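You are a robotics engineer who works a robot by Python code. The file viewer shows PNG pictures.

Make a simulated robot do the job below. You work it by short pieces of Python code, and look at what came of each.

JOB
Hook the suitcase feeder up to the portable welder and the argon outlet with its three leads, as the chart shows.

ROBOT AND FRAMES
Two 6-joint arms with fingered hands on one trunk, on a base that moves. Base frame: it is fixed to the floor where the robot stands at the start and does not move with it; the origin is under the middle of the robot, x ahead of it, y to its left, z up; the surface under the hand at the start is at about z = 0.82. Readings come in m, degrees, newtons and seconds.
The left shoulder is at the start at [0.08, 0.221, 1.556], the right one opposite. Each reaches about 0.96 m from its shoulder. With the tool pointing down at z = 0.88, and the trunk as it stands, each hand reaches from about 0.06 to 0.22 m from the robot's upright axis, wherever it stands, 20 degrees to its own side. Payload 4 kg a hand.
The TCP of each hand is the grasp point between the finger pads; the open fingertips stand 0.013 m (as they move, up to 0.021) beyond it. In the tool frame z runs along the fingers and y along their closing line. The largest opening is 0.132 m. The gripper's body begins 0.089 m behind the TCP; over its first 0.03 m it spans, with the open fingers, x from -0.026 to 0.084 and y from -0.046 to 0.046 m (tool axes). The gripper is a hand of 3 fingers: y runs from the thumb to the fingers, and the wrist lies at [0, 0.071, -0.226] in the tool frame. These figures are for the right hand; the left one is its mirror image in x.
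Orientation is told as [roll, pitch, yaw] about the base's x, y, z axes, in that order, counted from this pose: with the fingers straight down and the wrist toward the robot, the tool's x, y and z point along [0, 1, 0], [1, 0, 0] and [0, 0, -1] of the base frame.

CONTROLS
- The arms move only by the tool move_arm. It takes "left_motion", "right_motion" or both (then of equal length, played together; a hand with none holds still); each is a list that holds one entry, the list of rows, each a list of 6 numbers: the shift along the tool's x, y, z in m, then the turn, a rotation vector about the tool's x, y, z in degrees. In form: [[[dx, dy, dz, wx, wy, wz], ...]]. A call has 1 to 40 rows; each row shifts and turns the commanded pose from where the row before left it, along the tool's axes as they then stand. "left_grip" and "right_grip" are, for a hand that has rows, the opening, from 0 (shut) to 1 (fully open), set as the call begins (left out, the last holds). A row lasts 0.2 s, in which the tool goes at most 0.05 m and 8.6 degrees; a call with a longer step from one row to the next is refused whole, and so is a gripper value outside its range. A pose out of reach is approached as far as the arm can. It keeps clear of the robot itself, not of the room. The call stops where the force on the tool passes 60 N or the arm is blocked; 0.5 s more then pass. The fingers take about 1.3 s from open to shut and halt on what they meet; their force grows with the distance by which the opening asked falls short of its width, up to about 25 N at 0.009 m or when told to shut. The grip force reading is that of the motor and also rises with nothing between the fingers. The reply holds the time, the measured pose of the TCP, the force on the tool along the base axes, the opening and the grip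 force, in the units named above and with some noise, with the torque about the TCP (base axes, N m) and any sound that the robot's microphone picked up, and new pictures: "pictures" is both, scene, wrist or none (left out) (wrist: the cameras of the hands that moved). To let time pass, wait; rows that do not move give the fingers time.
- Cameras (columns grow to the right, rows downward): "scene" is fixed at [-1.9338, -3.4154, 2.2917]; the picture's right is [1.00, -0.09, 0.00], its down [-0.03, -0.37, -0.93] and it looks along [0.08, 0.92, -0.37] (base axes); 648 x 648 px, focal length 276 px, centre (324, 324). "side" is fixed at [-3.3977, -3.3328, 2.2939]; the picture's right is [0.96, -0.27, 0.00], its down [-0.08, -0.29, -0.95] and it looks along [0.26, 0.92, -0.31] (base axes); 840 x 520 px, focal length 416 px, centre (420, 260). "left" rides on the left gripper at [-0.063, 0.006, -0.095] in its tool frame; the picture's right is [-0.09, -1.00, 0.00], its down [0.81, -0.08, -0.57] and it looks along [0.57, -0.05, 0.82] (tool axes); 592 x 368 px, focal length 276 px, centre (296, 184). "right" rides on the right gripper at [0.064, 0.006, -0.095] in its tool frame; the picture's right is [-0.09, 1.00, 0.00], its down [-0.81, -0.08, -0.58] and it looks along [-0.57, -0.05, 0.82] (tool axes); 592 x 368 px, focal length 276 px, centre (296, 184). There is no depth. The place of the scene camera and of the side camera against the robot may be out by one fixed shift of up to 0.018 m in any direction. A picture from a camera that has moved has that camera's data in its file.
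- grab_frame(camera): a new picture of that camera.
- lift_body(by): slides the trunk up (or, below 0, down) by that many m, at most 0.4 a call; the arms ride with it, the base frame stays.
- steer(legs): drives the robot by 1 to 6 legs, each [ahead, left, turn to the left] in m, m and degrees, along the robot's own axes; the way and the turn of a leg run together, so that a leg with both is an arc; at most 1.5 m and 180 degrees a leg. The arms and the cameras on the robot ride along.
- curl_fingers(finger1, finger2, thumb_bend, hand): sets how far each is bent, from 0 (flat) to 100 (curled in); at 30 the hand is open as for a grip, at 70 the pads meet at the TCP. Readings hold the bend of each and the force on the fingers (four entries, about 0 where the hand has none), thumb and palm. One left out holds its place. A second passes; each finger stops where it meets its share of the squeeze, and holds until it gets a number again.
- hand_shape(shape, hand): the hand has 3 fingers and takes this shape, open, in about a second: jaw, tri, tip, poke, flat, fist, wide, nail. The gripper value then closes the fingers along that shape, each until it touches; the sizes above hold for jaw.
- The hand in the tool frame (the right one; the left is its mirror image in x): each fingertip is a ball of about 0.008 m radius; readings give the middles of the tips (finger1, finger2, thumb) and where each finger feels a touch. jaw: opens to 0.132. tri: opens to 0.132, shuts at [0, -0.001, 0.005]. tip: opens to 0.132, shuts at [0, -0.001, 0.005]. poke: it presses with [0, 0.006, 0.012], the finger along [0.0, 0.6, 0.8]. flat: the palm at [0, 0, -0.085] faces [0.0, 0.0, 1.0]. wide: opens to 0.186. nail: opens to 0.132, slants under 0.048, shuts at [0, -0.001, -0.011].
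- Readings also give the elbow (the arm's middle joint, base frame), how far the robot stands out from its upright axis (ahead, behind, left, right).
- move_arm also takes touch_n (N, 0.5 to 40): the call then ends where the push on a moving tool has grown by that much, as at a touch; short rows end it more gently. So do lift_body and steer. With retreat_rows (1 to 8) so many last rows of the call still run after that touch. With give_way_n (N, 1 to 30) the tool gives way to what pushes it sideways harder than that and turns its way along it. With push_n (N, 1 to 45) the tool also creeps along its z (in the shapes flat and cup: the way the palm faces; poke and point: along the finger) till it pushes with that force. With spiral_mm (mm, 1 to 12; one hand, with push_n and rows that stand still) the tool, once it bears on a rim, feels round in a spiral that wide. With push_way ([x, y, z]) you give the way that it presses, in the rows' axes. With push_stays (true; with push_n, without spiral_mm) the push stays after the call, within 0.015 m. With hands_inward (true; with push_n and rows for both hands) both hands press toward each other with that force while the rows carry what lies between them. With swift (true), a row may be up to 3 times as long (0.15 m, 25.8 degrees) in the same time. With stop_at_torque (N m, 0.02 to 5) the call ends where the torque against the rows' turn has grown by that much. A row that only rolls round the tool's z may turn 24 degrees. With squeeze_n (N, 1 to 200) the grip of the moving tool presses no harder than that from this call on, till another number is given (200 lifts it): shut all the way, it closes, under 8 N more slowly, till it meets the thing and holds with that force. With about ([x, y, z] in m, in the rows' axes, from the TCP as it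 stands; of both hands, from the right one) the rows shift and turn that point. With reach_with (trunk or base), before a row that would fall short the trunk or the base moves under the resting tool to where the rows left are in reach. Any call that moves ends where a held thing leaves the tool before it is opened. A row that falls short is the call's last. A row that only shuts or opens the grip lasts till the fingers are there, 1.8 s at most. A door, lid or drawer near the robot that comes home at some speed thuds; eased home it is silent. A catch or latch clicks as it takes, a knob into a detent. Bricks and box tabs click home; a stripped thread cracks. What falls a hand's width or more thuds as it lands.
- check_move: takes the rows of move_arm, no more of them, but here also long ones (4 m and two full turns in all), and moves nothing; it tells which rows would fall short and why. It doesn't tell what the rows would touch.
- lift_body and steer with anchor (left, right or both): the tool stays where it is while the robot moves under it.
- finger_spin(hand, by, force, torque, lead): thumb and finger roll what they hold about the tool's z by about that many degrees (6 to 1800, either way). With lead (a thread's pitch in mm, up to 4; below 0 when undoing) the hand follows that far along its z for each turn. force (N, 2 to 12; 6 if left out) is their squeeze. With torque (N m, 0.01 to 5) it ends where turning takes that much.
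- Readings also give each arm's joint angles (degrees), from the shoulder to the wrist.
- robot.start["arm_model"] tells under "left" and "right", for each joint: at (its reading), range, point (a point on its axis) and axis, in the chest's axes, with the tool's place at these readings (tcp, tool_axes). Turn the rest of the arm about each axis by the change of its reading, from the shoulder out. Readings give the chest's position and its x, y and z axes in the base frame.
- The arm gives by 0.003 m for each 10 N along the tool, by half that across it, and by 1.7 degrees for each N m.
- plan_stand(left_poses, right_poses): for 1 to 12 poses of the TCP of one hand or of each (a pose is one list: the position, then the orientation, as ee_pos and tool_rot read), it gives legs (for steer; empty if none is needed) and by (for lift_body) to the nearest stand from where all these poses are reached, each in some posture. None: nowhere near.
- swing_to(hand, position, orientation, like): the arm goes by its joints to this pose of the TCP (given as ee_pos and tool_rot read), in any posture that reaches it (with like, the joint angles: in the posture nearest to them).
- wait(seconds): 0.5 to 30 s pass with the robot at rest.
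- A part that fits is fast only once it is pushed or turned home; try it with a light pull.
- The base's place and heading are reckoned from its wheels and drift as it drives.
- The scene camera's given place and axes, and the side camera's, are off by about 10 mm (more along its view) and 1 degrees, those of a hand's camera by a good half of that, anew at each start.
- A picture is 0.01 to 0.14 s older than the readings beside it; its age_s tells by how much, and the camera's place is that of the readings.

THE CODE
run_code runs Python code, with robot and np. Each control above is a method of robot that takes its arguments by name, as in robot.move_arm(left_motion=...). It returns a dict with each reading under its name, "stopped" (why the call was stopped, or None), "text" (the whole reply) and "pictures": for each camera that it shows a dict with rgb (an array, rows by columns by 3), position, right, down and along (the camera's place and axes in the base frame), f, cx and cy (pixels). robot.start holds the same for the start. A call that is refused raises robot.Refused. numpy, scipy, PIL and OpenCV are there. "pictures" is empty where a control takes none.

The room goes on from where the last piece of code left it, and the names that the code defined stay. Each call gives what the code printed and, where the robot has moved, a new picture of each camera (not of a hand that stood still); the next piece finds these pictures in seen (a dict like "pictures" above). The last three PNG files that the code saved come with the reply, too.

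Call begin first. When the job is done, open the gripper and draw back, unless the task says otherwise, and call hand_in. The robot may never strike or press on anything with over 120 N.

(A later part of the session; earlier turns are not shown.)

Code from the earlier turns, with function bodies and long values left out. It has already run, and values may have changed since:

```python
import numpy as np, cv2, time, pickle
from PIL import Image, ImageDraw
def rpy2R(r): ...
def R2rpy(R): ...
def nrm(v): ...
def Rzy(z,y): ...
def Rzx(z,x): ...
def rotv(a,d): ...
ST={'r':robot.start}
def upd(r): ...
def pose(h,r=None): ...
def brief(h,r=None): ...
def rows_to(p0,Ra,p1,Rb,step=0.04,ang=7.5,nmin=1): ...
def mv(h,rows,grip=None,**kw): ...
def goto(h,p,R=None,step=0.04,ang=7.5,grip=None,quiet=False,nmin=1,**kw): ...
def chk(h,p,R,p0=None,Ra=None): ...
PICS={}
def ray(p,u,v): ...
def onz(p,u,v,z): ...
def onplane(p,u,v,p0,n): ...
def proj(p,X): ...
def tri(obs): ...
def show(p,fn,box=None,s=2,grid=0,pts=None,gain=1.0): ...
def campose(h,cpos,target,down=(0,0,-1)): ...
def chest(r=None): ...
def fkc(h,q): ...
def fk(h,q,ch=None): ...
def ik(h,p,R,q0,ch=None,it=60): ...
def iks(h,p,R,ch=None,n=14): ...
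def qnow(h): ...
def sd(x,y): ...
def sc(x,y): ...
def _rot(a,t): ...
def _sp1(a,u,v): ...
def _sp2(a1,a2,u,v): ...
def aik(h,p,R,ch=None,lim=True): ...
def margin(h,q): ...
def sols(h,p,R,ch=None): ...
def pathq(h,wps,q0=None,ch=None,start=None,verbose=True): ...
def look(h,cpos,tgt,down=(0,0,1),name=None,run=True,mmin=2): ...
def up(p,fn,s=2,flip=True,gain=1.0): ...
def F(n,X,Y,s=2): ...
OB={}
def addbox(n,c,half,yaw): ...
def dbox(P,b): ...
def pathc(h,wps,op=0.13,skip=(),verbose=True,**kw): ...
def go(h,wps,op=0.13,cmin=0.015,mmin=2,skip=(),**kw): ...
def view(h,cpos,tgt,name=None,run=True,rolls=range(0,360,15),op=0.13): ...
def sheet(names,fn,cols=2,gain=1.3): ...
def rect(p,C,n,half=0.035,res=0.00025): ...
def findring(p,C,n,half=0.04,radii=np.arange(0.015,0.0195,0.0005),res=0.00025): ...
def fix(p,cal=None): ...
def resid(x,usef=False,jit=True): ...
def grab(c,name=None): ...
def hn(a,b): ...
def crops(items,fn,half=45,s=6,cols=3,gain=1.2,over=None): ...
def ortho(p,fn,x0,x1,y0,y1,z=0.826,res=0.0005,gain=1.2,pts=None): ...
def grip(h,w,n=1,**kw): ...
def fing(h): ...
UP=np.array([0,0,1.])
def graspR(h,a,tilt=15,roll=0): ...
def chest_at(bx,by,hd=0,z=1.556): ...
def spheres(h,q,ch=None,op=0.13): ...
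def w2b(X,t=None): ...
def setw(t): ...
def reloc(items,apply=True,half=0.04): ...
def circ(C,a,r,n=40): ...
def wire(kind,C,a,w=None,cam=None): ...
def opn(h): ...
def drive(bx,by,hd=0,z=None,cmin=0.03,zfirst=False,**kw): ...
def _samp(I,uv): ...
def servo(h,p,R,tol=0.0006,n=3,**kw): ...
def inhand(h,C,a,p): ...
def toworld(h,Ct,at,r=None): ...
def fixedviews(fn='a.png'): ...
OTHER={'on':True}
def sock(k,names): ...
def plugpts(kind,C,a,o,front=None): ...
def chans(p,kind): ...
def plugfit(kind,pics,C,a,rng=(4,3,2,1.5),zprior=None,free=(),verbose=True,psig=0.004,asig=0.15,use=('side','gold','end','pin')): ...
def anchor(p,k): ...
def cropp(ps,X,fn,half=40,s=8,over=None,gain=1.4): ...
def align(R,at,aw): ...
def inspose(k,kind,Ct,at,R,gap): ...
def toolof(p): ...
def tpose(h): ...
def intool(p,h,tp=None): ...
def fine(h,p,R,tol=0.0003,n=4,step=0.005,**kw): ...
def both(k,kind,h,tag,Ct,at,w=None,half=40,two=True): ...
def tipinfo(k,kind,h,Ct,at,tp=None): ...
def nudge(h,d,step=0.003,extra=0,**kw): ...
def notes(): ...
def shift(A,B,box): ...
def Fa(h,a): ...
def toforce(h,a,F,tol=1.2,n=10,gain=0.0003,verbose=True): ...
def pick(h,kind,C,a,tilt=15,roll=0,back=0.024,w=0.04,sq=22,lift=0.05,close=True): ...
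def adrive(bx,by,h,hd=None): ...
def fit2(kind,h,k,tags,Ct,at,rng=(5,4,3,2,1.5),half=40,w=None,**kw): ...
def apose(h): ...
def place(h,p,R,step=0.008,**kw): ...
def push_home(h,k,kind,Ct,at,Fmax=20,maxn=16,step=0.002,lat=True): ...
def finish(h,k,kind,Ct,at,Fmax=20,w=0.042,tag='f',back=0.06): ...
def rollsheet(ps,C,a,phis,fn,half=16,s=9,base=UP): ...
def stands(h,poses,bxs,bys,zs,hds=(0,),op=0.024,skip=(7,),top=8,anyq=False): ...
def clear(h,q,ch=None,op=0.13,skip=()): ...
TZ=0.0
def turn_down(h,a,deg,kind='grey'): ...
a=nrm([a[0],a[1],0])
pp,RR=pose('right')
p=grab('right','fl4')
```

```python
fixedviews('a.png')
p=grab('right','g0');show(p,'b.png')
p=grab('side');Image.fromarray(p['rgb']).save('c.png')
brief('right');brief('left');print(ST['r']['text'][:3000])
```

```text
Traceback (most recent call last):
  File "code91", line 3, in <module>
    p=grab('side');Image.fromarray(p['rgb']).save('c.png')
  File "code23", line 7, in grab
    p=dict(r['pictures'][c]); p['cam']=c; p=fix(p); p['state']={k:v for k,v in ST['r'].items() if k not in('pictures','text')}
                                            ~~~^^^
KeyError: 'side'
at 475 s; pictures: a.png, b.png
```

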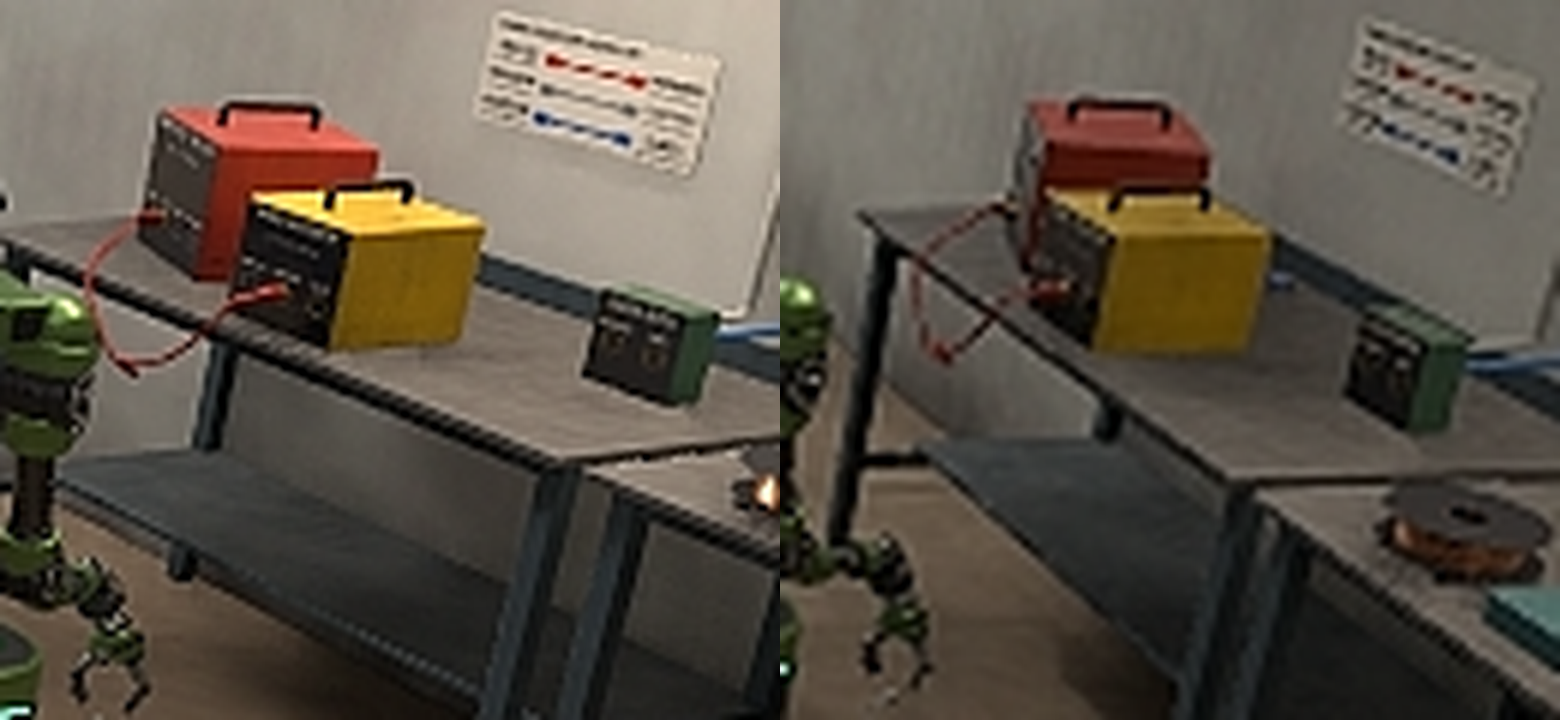

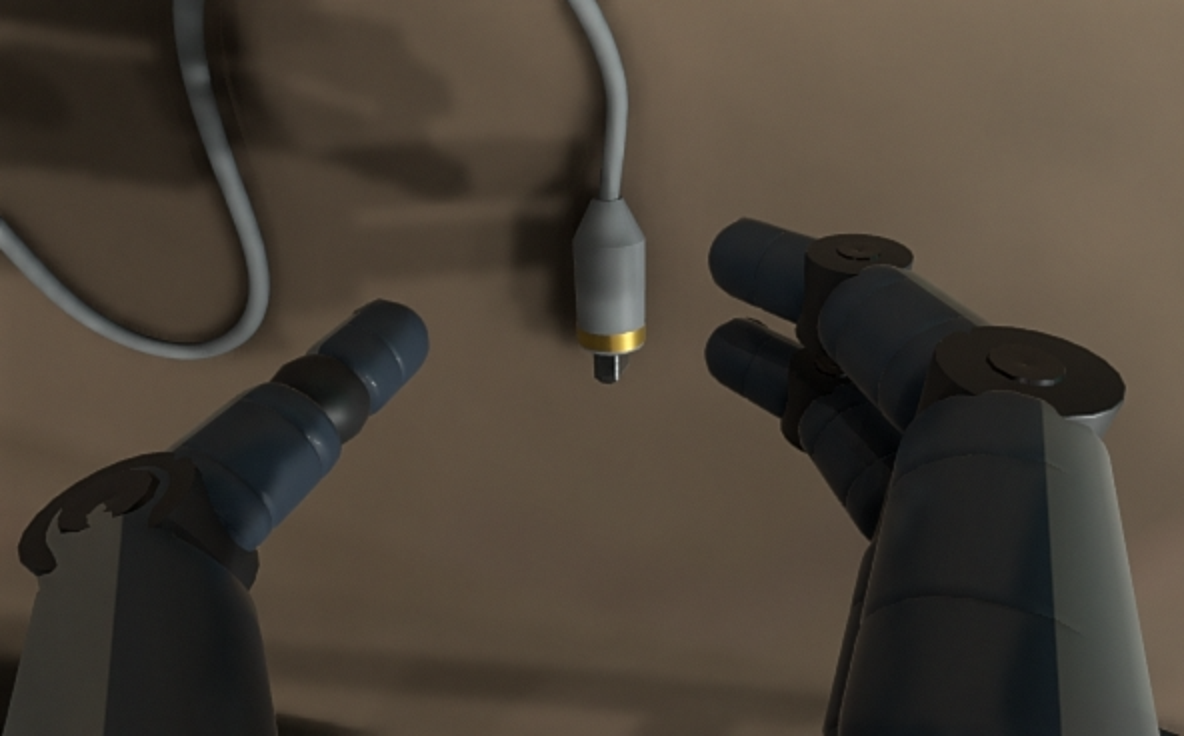

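```python
C=np.array([0.345,0.03,0.011]);a=nrm([0.85,0.52,0])
p=PICS['g0']
C,a=plugfit('grey',[p],C,a,rng=(8,5,3,2),zprior=0.011)
print(C,a)
cropp([p],C,'a.png',half=50,s=7,over=wire('grey',C,a),gain=1.5)
brief('right');brief('left');print(ST['r']['text'][:2500]);print(TZ)
print(OB.keys() if hasattr(OB,'keys') else OB)
```

```text
grey C [0.348  0.0279 0.011 ] a [ 0.9388  0.3444 -0.0004] n [18] med px 0.56 sd mm [0.61 0.56 0.49] deg [1.3 0.8] {}
[0.348  0.0279 0.011 ] [ 0.9388  0.3444 -0.0004]
right t 475.0 pos [0.3047, -0.0047, 0.0729] rot [0.1, -0.2, 125.1] F [0.8, 0.1, 0.1] T [0.01, -0.01, -0.01] open 0.0602 gf 0.1 q [-28.3, 5.8, 0.0, 70.8, -41.1, -75.8, -85.9] stopped None
left t 475.0 pos [-0.0944, 0.7302, 0.3342] rot [-0.1, -0.2, -23.9] F [0.9, 0.4, 0.6] T [0.0, -0.03, -0.02] open 0.1316 gf 0.0 q [80.9, 8.1, 0.0, 112.5, -39.4, -104.2, -121.3] stopped None
time: 475.0
left_ee_pos: [-0.0944, 0.7302, 0.3342]
left_tool_rot: [-0.1, -0.2, -23.9]
left_contact_force: [0.9, 0.4, 0.6]
left_ft_torque: [0.0, -0.03, -0.02]
left_opening: 0.1316
left_grasp_force: 0.0
left_shape: jaw
left_bend: [30.0, 30.0, 30.0]
left_finger forces: [0.1, 0.0, 0.1, 0.0, 0.1, 0.0]
left_fingertips: [[-0.0118, 0.0737, 0.0042], [0.0115, 0.074, 0.0058], [0.0002, -0.0748, 0.0033]]
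left_joint angles: [80.9, 8.1, 0.0, 112.5, -39.4, -104.2, -121.3]
left_elbow: [-0.0778, 0.3885, 0.418]
right_ee_pos: [0.3047, -0.0047, 0.0729]
right_tool_rot: [0.1, -0.2, 125.1]
right_contact_force: [0.8, 0.1, 0.1]
right_ft_torque: [0.01, -0.01, -0.01]
right_opening: 0.0602
right_grasp_force: 0.1
right_shape: jaw
right_bend: [52.0, 52.0, 52.0]
right_finger forces: [0.0, 0.1, 0.0, 0.0, 0.0, 0.0]
right_fingertips: [[0.0126, 0.0379, 0.0048], [-0.0115, 0.0378, 0.005], [0.0001, -0.0386, 0.0043]]
right_joint angles: [-28.3, 5.8, 0.0, 70.8, -41.1, -75.8, -85.9]
right_elbow: [-0.0224, -0.1023, 0.4167]
right joints allow a turn about the tool's z of: [280.0, -70.0]
trunk travel left (down, up): [-0.038, 0.802]
robot x, y, heading: [-0.1704, 0.08, 0.8]
stands out: [0.522, 0.29, 0.693, 0.317]
chest position: [-0.166, 0.0802, 0.7848]
chest axes: [[0.9999, 0.0115, -0.0012], [-0.0115, 0.9999, -0.0012], [0.0012, 0.0013, 1.0]]
0.0
dict_keys(['table', 'wall', 'yel', 'yelh', 'red', 'redh', 'grn', 'floor', 'redloop', 'shelf'])
at 475 s; pictures: a.png
```

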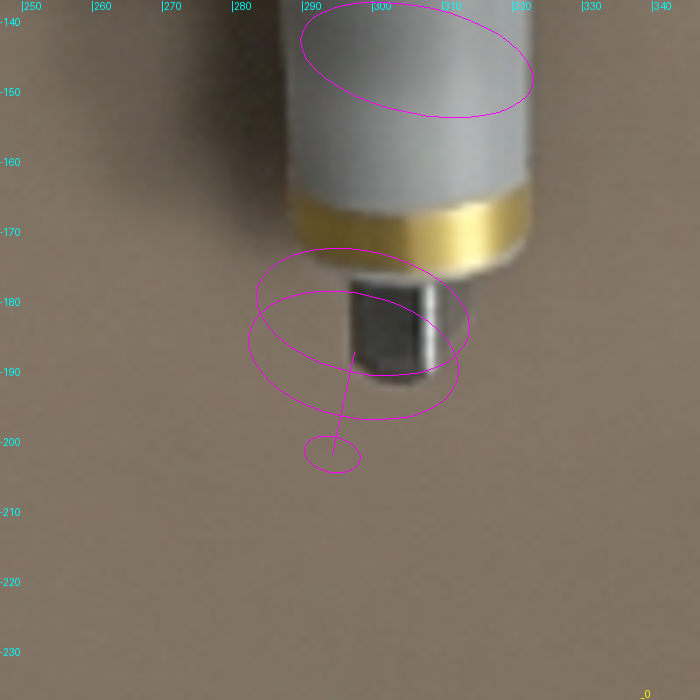

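```python
p=PICS['g0']
C=onz(p,304.5,167.5,0.011);T=onz(p,305,100,0.011);a=nrm(C-T);print(C,a,np.linalg.norm(C-T))
C,a=plugfit('grey',[p],C,a,rng=(4,3,2),zprior=0.011)
cropp([p],C-a*0.015,'a.png',half=60,s=6,over=wire('grey',C,a),gain=1.5)
C2,a2=C,a
print(OB)
```

```text
[0.3312 0.0236 0.011 ] [0.8621 0.5068 0.    ] 0.046138117353284665
grey C [0.3285 0.0227 0.0136] a [ 0.8458  0.5294 -0.0663] n [58] med px 0.21 sd mm [0.45 0.34 0.62] deg [0.4 1.1] {}
{'table': (array([ 0.716 , -0.0622,  0.8   ]), array([0.33, 0.62, 0.02]), array([[ 0.9999,  0.0114,  0.    ],
       [-0.0114,  0.9999,  0.    ],
       [ 0.    ,  0.    ,  1.    ]])), 'wall': (array([1.1489, 0.033 , 1.3   ]), array([0.1, 2. , 1. ]), array([[ 0.9997, -0.0235,  0.    ],
       [ 0.0235,  0.9997,  0.    ],
       [ 0.    ,  0.    ,  1.    ]])), 'yel': (array([ 0.5735, -0.0856,  0.924 ]), array([0.138, 0.116, 0.104]), array([[ 0.9995,  0.0323,  0.    ],
       [-0.0323,  0.9995,  0.    ],
       [ 0.    ,  0.    ,  1.    ]])), 'yelh': (array([ 0.5797, -0.0934,  1.05  ]), array([0.085, 0.012, 0.025]), array([[ 0.9997,  0.0236,  0.    ],
       [-0.0236,  0.9997,  0.    ],
       [ 0.    ,  0.    ,  1.    ]])), 'red': (array([0.7054, 0.2586, 0.947 ]), array([0.138, 0.143, 0.127]), array([[ 0.916 ,  0.4012,  0.    ],
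       [-0.4012,  0.916 ,  0.    ],
       [ 0.    ,  0.    ,  1.    ]])), 'redh': (array([0.7054, 0.2586, 1.1   ]), array([0.09 , 0.012, 0.025]), array([[ 0.916 ,  0.4012,  0.    ],
       [-0.4012,  0.916 ,  0.    ],
       [ 0.    ,  0.    ,  1.    ]])), 'grn': (array([ 0.7855, -0.4667,  0.892 ]), array([0.046, 0.077, 0.072]), array([[ 0.9999,  0.0132,  0.    ],
       [-0.0132,  0.9999,  0.    ],
       [ 0.    ,  0.    ,  1.    ]])), 'floor': (array([ 0.0092,  0.0062, -0.5   ]), array([5. , 5. , 0.5]), array([[ 0.9997, -0.0235,  0.    ],
       [ 0.0235,  0.9997,  0.    ],
       [ 0.    ,  0.    ,  1.    ]])), 'redloop': (array([0.3422, 0.094 , 0.7   ]), array([0.035, 0.2  , 0.12 ]), array([[ 0.9997, -0.0235,  0.    ],
       [ 0.0235,  0.9997,  0.    ],
       [ 0.    ,  0.    ,  1.    ]])), 'shelf': (array([ 0.7911, -0.0655,  0.3   ]), array([0.24, 0.6 , 0.08]), array([[ 0.9997, -0.0235,  0.    ],
       [ 0.0235,  0.9997,  0.    ],
       [ 0.    ,  0.    ,  1.    ]]))}
at 475 s; pictures: a.png
```

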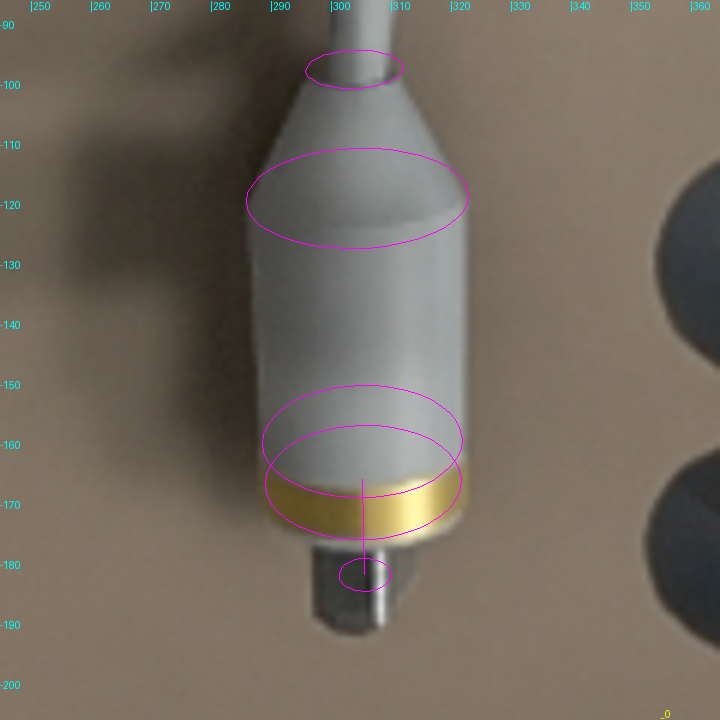

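```python
r=robot.grab_frame(camera='scene');Image.fromarray(r['pictures']['scene']['rgb']).resize((1296,1296),Image.BICUBIC).crop((200,300,1100,1100)).save('a.png')
r=robot.grab_frame(camera='side');Image.fromarray(r['pictures']['side']['rgb']).resize((1680,1040),Image.BICUBIC).save('b.png')
ch=chest_at(-0.5,-0.15,0,1.3)
def cup(h,yaw,tilt=10):
    z=np.array([np.cos(np.radians(yaw))*np.cos(np.radians(tilt)),np.sin(np.radians(yaw))*np.cos(np.radians(tilt)),-np.sin(np.radians(tilt))])
    return Rzx(z,UP if h=='right' else -UP)
def palm(yaw,tilt=0):
    z=np.array([np.cos(np.radians(yaw))*np.cos(np.radians(tilt)),np.sin(np.radians(yaw))*np.cos(np.radians(tilt)),-np.sin(np.radians(tilt))])
    return Rzx(z,np.cross(UP,z))
def tst(h,p,R,ch=None):
    S=aik(h,np.array(p),R,ch);return [(np.round(q).astype(int).tolist(),round(margin(h,q))) for q in S]
for yaw in(-100,-80,-60,-40,-20,0,20,40):
    print('L cup',yaw,tst('left',[0.0,-0.15,0.72],cup('left',yaw),ch))
for yaw in(0,20,40,60):
  for t in (0,30,60):
    print('R palm',yaw,t,tst('right',[0.0,-0.25,1.4],palm(yaw,t),ch))
print('R down',tst('right',[0.0,-0.25,1.3],rpy2R([0,0,110]),ch))
```

```text
L cup -100 []
L cup -80 [([1, 22, 0, 36, 66, -112, -32], 3), ([1, 22, 0, 36, -114, 112, 148], 3)]
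L cup -60 [([1, 5, 0, 61, 78, -97, -19], 18), ([1, 5, 0, 61, -102, 97, 161], 11)]
L cup -40 [([-5, -7, 0, 74, 88, -74, -15], 41), ([-5, -7, 0, 74, -92, 74, 165], 7)]
L cup -20 [([-19, -14, 0, 81, 104, -43, -19], 52), ([-19, -14, 0, 81, -76, 43, 161], 11)]
L cup 0 [([-38, -14, 0, 81, -11, 15, 106], 52)]
L cup 20 [([-51, -7, 0, 74, -111, -33, -144], 28), ([-51, -7, 0, 74, 69, 33, 36], 56)]
L cup 40 [([-57, 5, 0, 61, -97, -56, -150], 22), ([-57, 5, 0, 61, 83, 56, 30], 50)]
R palm 0 0 []
R palm 0 30 []
R palm 0 60 []
R palm 20 0 []
R palm 20 30 []
R palm 20 60 []
R palm 40 0 []
R palm 40 30 []
R palm 40 60 []
R palm 60 0 []
R palm 60 30 []
R palm 60 60 []
R down []
at 475 s; pictures: a.png, b.png
```

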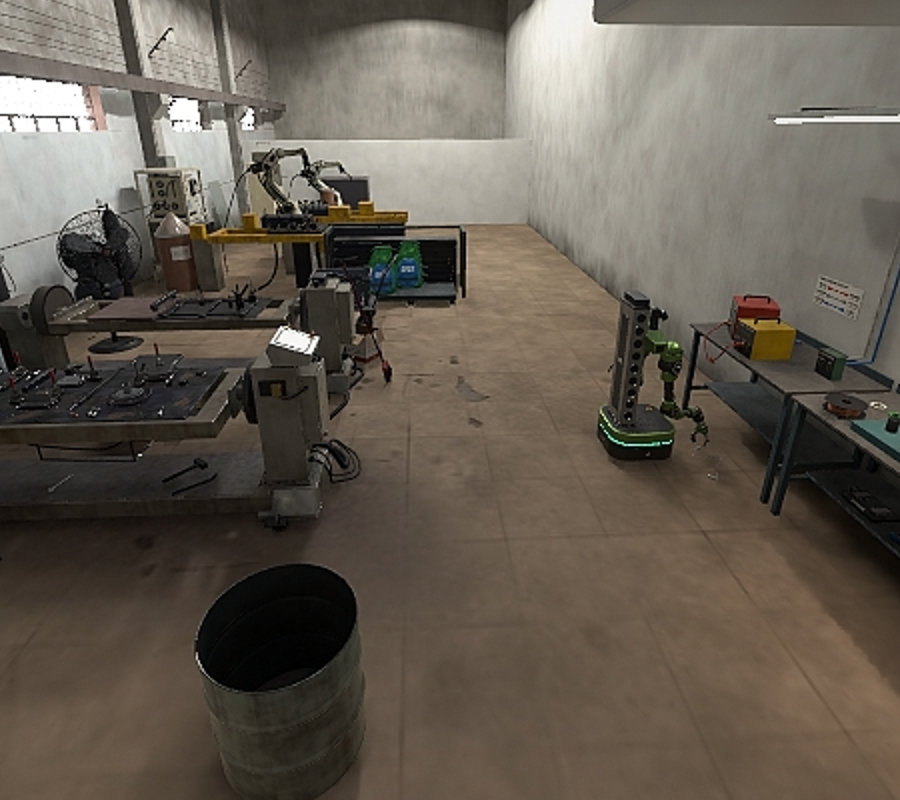

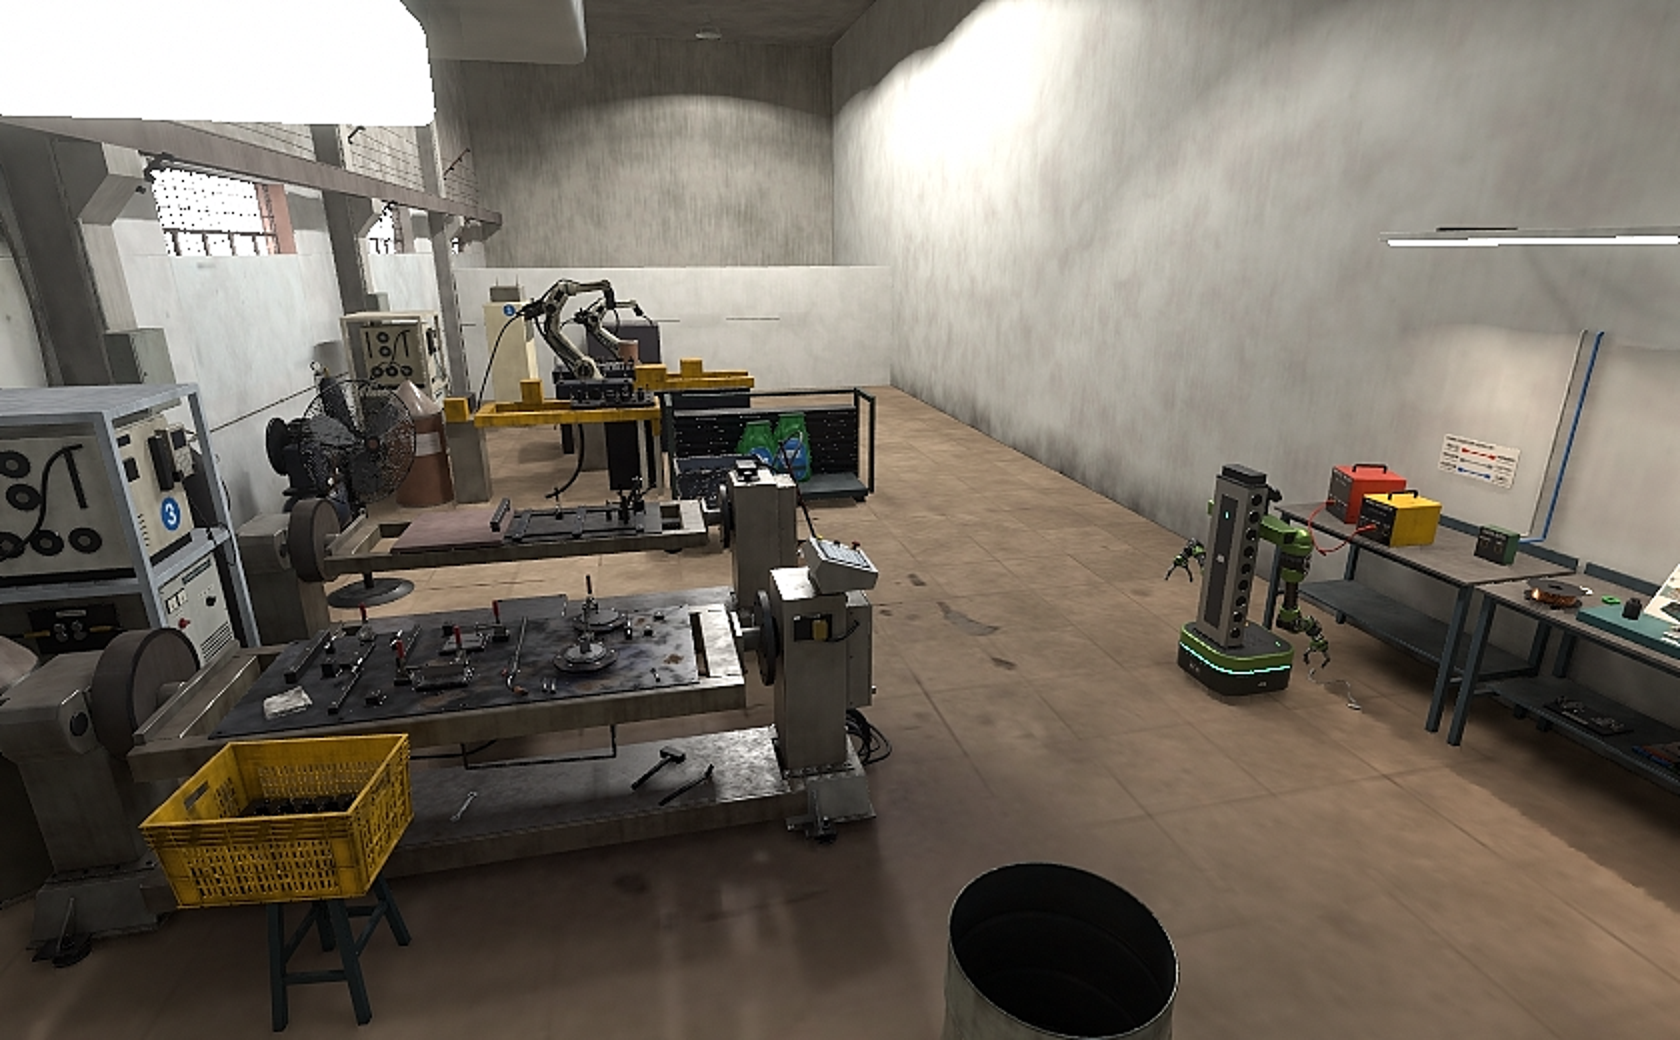

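```python
ch=chest_at(0,0,0,1.3)
def best(h,p,R,neg=True):
    S=[q for q in aik(h,np.array(p),R,ch) if (q[5]<-8 or not neg)]
    if not S: return -9,None
    q=max(S,key=lambda q:margin(h,q));return margin(h,q),q
for x in (0.55,0.62,0.7,0.78):
  for y in (-0.1,0.0,0.1):
    out=[]
    for dz in (0.3,0.2,0.1,0.0,-0.1):
        b=max([(best('right',[x,y,1.3+dz],palm(yw,t))[0],yw,t) for yw in (0,20,40,60) for t in (-20,0,30,60)])
        out.append((dz,round(b[0]),b[1],b[2]))
    o2=[]
    for dz in (-0.5,-0.6,-0.7):
        o2.append((dz,[yw for yw in range(-100,40,10) if best('left',[x,y,1.3+dz],cup('left',yw))[0]>8]))
    print(x,y,out,[(d,(l[0],l[-1]) if l else None) for d,l in o2])
print(robot.start['arm_model']['right'])
```

```text
0.55 -0.1 [(0.3, 3, 60, -20), (0.2, 4, 60, -20), (0.1, 7, 60, -20), (0.0, 12, 60, -20), (-0.1, 18, 60, -20)] [(-0.5, (-80, -10)), (-0.6, (-60, 30)), (-0.7, None)]
0.55 0.0 [(0.3, 0, 60, -20), (0.2, 2, 60, -20), (0.1, 8, 60, -20), (0.0, 13, 60, -20), (-0.1, 16, 60, -20)] [(-0.5, (-60, 0)), (-0.6, (-60, 30)), (-0.7, None)]
0.55 0.1 [(0.3, 3, 0, -20), (0.2, 6, 0, -20), (0.1, 12, 0, -20), (0.0, 20, 0, -20), (-0.1, 24, 0, -20)] [(-0.5, (-50, 10)), (-0.6, (-60, 30)), (-0.7, (-20, 0))]
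0.62 -0.1 [(0.3, 6, 60, -20), (0.2, 8, 60, -20), (0.1, 11, 60, -20), (0.0, 16, 60, -20), (-0.1, 22, 60, -20)] [(-0.5, (-70, 30)), (-0.6, (-40, 20)), (-0.7, None)]
0.62 0.0 [(0.3, 6, 60, -20), (0.2, 8, 60, -20), (0.1, 13, 60, -20), (0.0, 21, 60, -20), (-0.1, 29, 60, -20)] [(-0.5, (-70, 0)), (-0.6, (-50, 30)), (-0.7, None)]
0.62 0.1 [(0.3, 8, 0, -20), (0.2, 11, 0, -20), (0.1, 17, 60, -20), (0.0, 26, 60, -20), (-0.1, 33, 0, -20)] [(-0.5, (-50, 10)), (-0.6, (-40, 30)), (-0.7, None)]
0.7 -0.1 [(0.3, 11, 60, -20), (0.2, 13, 60, -20), (0.1, 18, 40, -20), (0.0, 27, 40, -20), (-0.1, 33, 40, -20)] [(-0.5, (-50, 30)), (-0.6, None), (-0.7, None)]
0.7 0.0 [(0.3, 14, 60, -20), (0.2, 16, 60, -20), (0.1, 21, 40, -20), (0.0, 31, 40, -20), (-0.1, 34, 40, -20)] [(-0.5, (-50, 30)), (-0.6, (-20, 0)), (-0.7, None)]
0.7 0.1 [(0.3, 17, 60, -20), (0.2, 20, 60, -20), (0.1, 26, 40, -20), (0.0, 36, 40, -20), (-0.1, 44, 0, -20)] [(-0.5, (-50, 30)), (-0.6, (-20, 30)), (-0.7, None)]
0.78 -0.1 [(0.3, 19, 60, -20), (0.2, 21, 40, -20), (0.1, 27, 20, -20), (0.0, 38, 0, -20), (-0.1, 43, 40, -20)] [(-0.5, (-20, 0)), (-0.6, None), (-0.7, None)]
0.78 0.0 [(0.3, 22, 60, -20), (0.2, 24, 40, -20), (0.1, 30, 20, -20), (0.0, 41, 20, -20), (-0.1, 49, 40, -20)] [(-0.5, (-30, 30)), (-0.6, None), (-0.7, None)]
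0.78 0.1 [(0.3, 28, 60, -20), (0.2, 29, 0, -20), (0.1, 35, 20, -20), (0.0, 45, 20, -20), (-0.1, 55, 40, -20)] [(-0.5, (-30, 30)), (-0.6, None), (-0.7, None)]
{'at': [17.75, 37.51, 0.0, 39.88, -12.5, -115.38, -19.22], 'range': [[-107.0, 107.0], [-66.0, 124.0], [0.0, 0.0], [2.0, 147.0], [-164.0, 164.0], [-115.0, 115.0], [-172.0, 172.0]], 'point': [[0.075, -0.2217, 0.1039], [0.0753, -0.2216, 0.0003], [0.1408, -0.2425, -0.0888], [0.3223, -0.3003, -0.2734], [0.4163, -0.3303, -0.334], [0.6326, -0.3994, -0.3842], [0.5879, -0.3994, -0.438]], 'axis': [[0.003, 0.0005, -1.0], [-0.3049, -0.9524, -0.0014], [0.0, 0.0, 0.0], [-0.3049, -0.9524, -0.0014], [0.9301, -0.2974, -0.2157], [-0.2533, -0.9443, 0.2099], [-0.6391, 0.0005, -0.7691]], 'slides': [False, False, False, False, False, False, False], 'tcp': [0.563, -0.3993, -0.6102], 'tool_axes': [[0.0001, 1.0, 0.0005], [1.0, -0.0001, 0.0048], [0.0048, 0.0005, -1.0]]}
at 475 s; pictures: none, as the robot has not moved
```

```python
C2=np.array([0.330,0.0232,0.011]);a2=nrm([0.85,0.525,0])
pick('right','grey',C2,a2,tilt=6,back=0.019,w=0.040,sq=22,lift=0.05)
p=grab('right','g1');show(p,'a.png')
```

```text
seg 0 end q [-30.   8.   0.  63. -43. -70. -74.] margin 45 maxjump 12
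seg 1 end q [-30.  11.   0.  53. -45. -65. -69.] margin 50 maxjump 12
margin 45 clear (0.032, 'base', 'fore')
right t 481.0 pos [0.3138, 0.0131, 0.0159] rot [-6.3, 0.0, 122.0] F [-1.1, 0.0, -0.1] T [0.01, 0.02, 0.0] open 0.0406 gf 0.0 q [-29.7, 10.0, 0.0, 54.4, -44.8, -65.0, -69.3] stopped stopped in row 12 (right hand): the force on the tool changed by as much as was asked; the commanded pose now lies on the row's line, as far along as the tool got
right jaw open 0.0406 bend [58.0, 58.0, 58.0] tips [[0.0122, 0.0279, 0.005], [-0.012, 0.0278, 0.0054], [0.0013, -0.0294, 0.0044]] ff [0.0, 0.0, 0.1, 0.0, 0.0, 0.0] gf 0.0
tip heights [np.float64(0.0096), np.float64(0.0118), np.float64(0.0114)]
right jaw open 0.0197 bend [64.0, 63.0, 64.0] tips [[0.0121, 0.0178, 0.0063], [-0.0124, 0.0185, 0.0052], [0.0, -0.0197, 0.0037]] ff [3.0, 0.1, 0.1, 0.1, 0.6, 0.1] gf 14.9
    right_touch [[0.0156, 0.0153, 0.0122], None, [0.0002, -0.0109, 0.0051]]
right t 484.6 pos [0.307, 0.0067, 0.0654] rot [-6.1, 0.3, 122.0] F [0.4, -0.1, -1.1] T [-0.04, 0.0, 0.0] open 0.0202 gf 21.3 q [-29.8, 4.3, 0.0, 70.9, -42.3, -73.1, -77.2] stopped None
right jaw open 0.0202 bend [65.0, 65.0, 64.0] tips [[0.0114, 0.0169, 0.0052], [-0.0124, 0.017, 0.004], [0.0006, -0.0158, 0.0017]] ff [10.7, 9.8, 0.0, 0.0, 20.4, 0.1] gf 21.3
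    right_touch [[0.012, 0.0119, 0.0036], [-0.0117, 0.0117, 0.0043], [0.0002, -0.0099, 0.0022]]
at 485 s; pictures: scene, right, side, a.png
```

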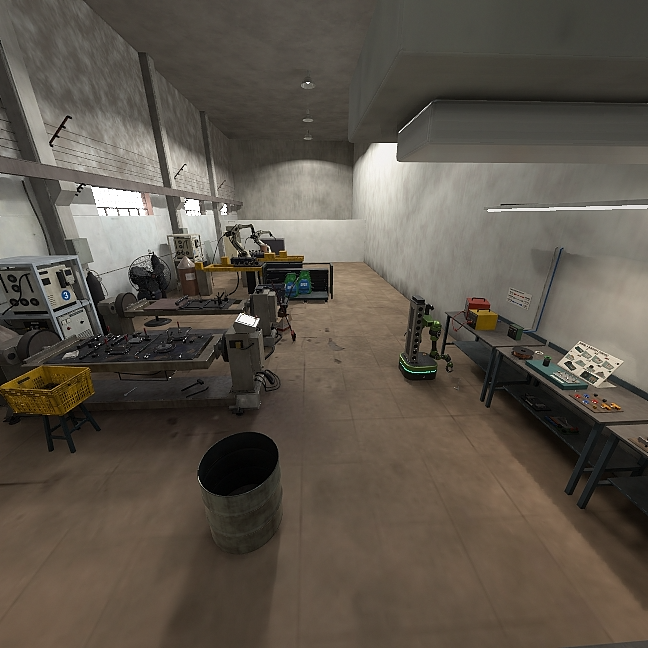

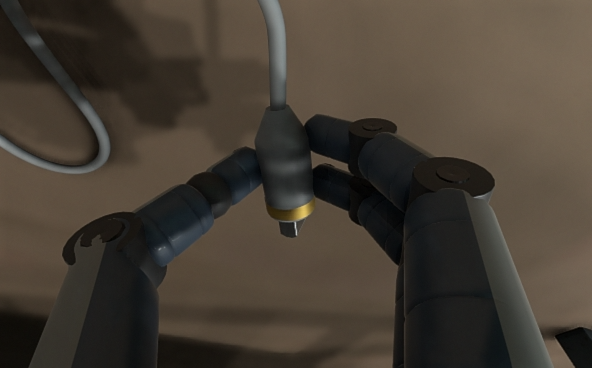

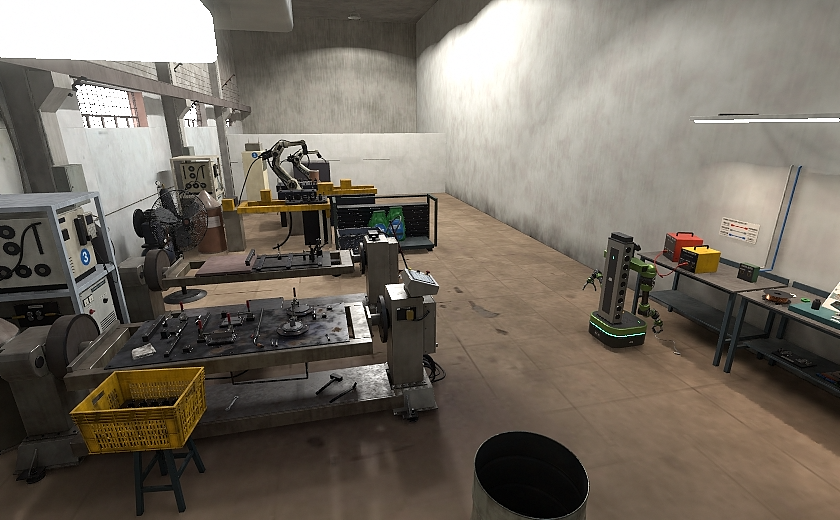

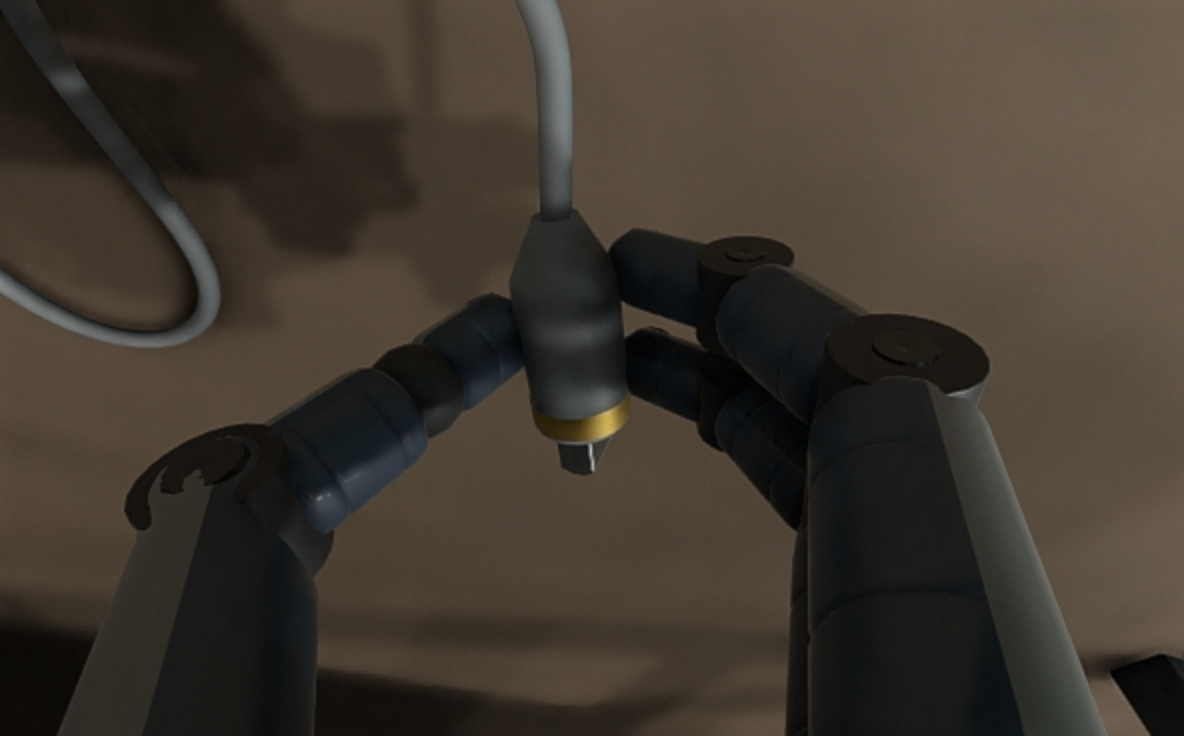

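```python
r=upd(robot.lift_body(by=0.12));print(r['stopped']);notes();brief('right')
drive(-0.42,-0.05,0.8);notes()
drive(-0.62,-0.30,0.8);notes();brief('right');fing('right')
def sideview(X,fn='a.png',half=0.7):
    ims=[]
    for c in('side','scene'):
        p=dict(robot.grab_frame(camera=c)['pictures'][c]);uv=proj(p,np.array(X));d=(np.array(X)-p['position'])@p['along'];hp=half*p['f']/d
        ims.append(np.array(Image.fromarray(p['rgb']).resize((700,700),Image.BICUBIC,box=(max(0,uv[0]-hp),max(0,uv[1]-hp),min(p['rgb'].shape[1],uv[0]+hp),min(p['rgb'].shape[0],uv[1]+hp)))))
    Image.fromarray(np.hstack(ims)).save(fn)
sideview([0,-0.35,0.4])
```

```text
None
right t 486.6 pos [0.3068, 0.0085, 0.1851] rot [-6.1, 0.3, 122.0] F [-0.3, 0.4, 0.4] T [0.03, -0.01, -0.01] open 0.0201 gf 22.0 q [-29.8, 4.4, 0.0, 70.5, -42.3, -73.0, -77.0] stopped None
drive clear (9,)
base [-0.4212, -0.0465, 0.7] None
drive clear (9,)
base [-0.6204, -0.2972, 0.9] None
right t 491.2 pos [-0.1449, -0.3643, 0.186] rot [-6.2, 0.4, 122.1] F [0.3, -1.0, -0.1] T [0.0, -0.04, 0.02] open 0.0194 gf 22.0 q [-29.8, 4.3, 0.0, 70.9, -42.3, -73.1, -77.2] stopped None
right jaw open 0.0194 bend [65.0, 66.0, 64.0] tips [[0.012, 0.0161, 0.0049], [-0.0123, 0.0164, 0.0041], [-0.0001, -0.0186, 0.0028]] ff [10.3, 9.5, 0.0, 0.0, 19.6, 0.0] gf 22.0
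    right_touch [[0.0119, 0.0112, 0.0053], [-0.0114, 0.0112, 0.0026], [-0.0009, -0.0114, 0.0026]]
at 491 s; pictures: scene, right, left, side, a.png
```

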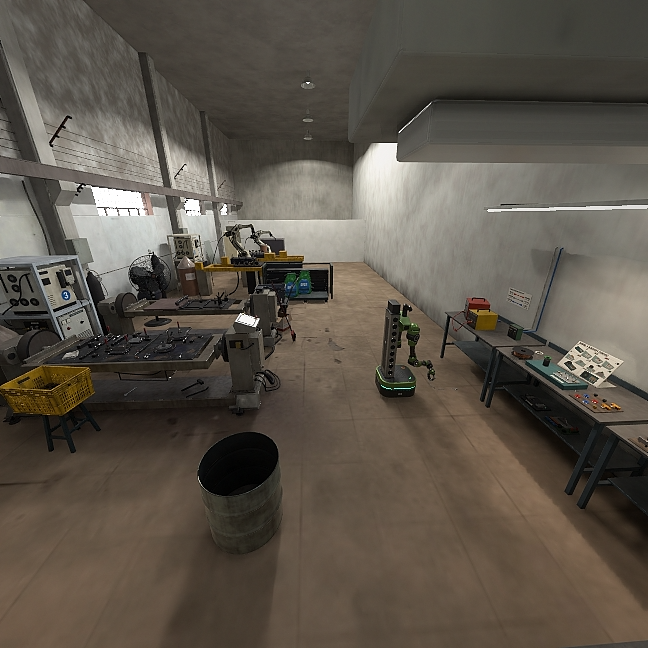

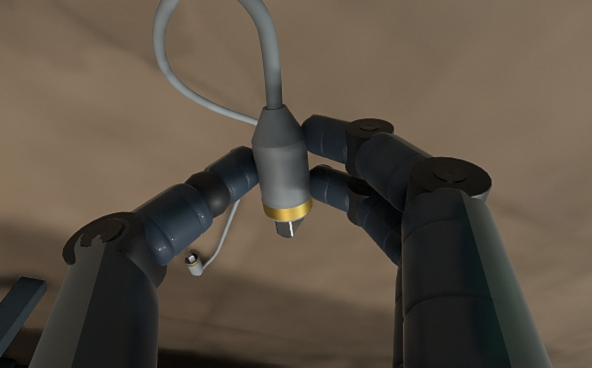

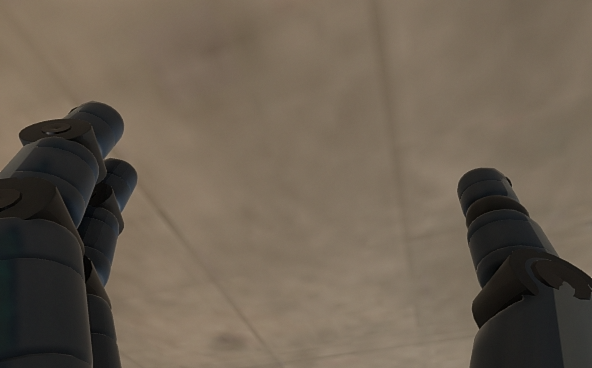

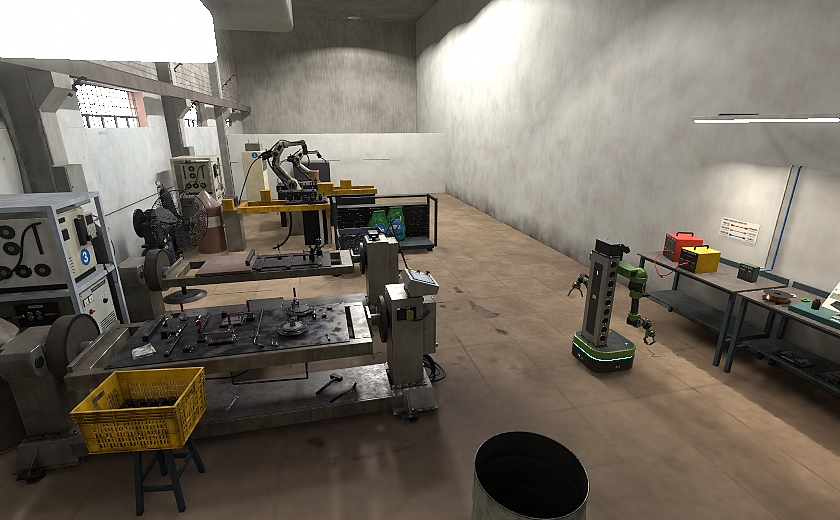

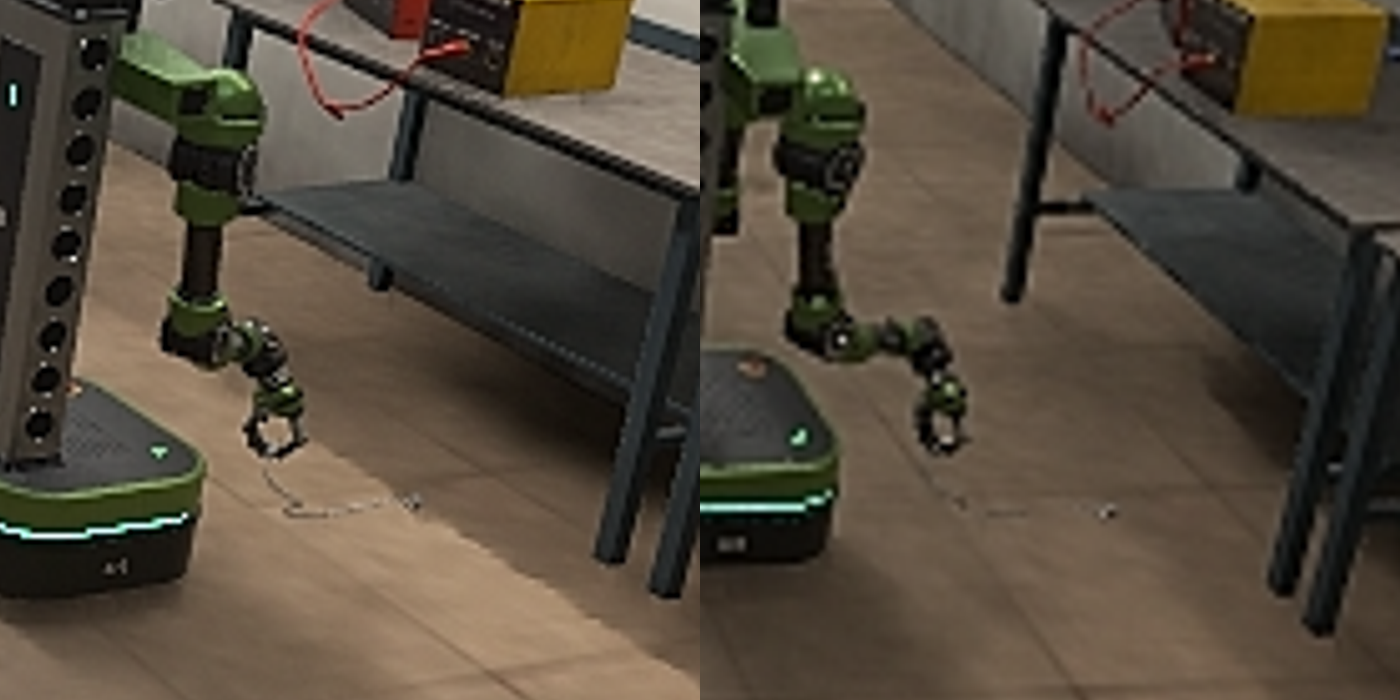

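```python
go('right',[(np.array([0.02,-0.33,0.36]),rpy2R([-6,0,110]))],op=0.024,step=0.02);notes()
r=upd(robot.lift_body(by=0.2));print(r['stopped']);notes();brief('right')
pp,RR=pose('right')
goto('right',pp+[0,0,0.12],step=0.008);notes();fing('right')
sideview([0,-0.35,0.4])
```

```text
seg 0 end q [-24.  31.   0.  63. -40. -91. -84.] margin 24 maxjump 3
margin 24 clear (0.103, 'column', 'upper')
right t 494.3 pos [0.0198, -0.333, 0.3584] rot [-6.0, -0.2, 110.0] F [0.1, 0.3, 0.3] T [0.02, -0.01, 0.02] open 0.0193 gf 22.4 q [-24.3, 29.6, 0.0, 64.3, -40.1, -91.7, -84.8] stopped None
None
right t 497.6 pos [0.0185, -0.3324, 0.5579] rot [-6.0, -0.2, 110.0] F [0.8, 1.2, -0.9] T [0.03, -0.05, 0.04] open 0.0193 gf 21.7 q [-24.3, 29.6, 0.0, 64.2, -40.1, -91.5, -84.6] stopped None
right t 501.3 pos [0.0187, -0.3343, 0.6785] rot [-6.0, -0.2, 110.0] F [0.1, 0.8, -0.7] T [-0.01, -0.04, -0.03] open 0.0188 gf 22.3 q [-24.2, 31.8, 0.0, 81.0, -42.0, -105.9, -97.3] stopped None
right jaw open 0.0188 bend [65.0, 66.0, 64.0] tips [[0.012, 0.0161, 0.0049], [-0.0123, 0.0164, 0.0041], [-0.0001, -0.0186, 0.0028]] ff [10.3, 9.2, 0.0, 0.0, 19.3, 0.0] gf 22.3
    right_touch [[0.012, 0.011, 0.0049], [-0.012, 0.0109, 0.0033], [-0.0008, -0.0113, 0.0021]]
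at 502 s; pictures: scene, right, left, side, a.png
```

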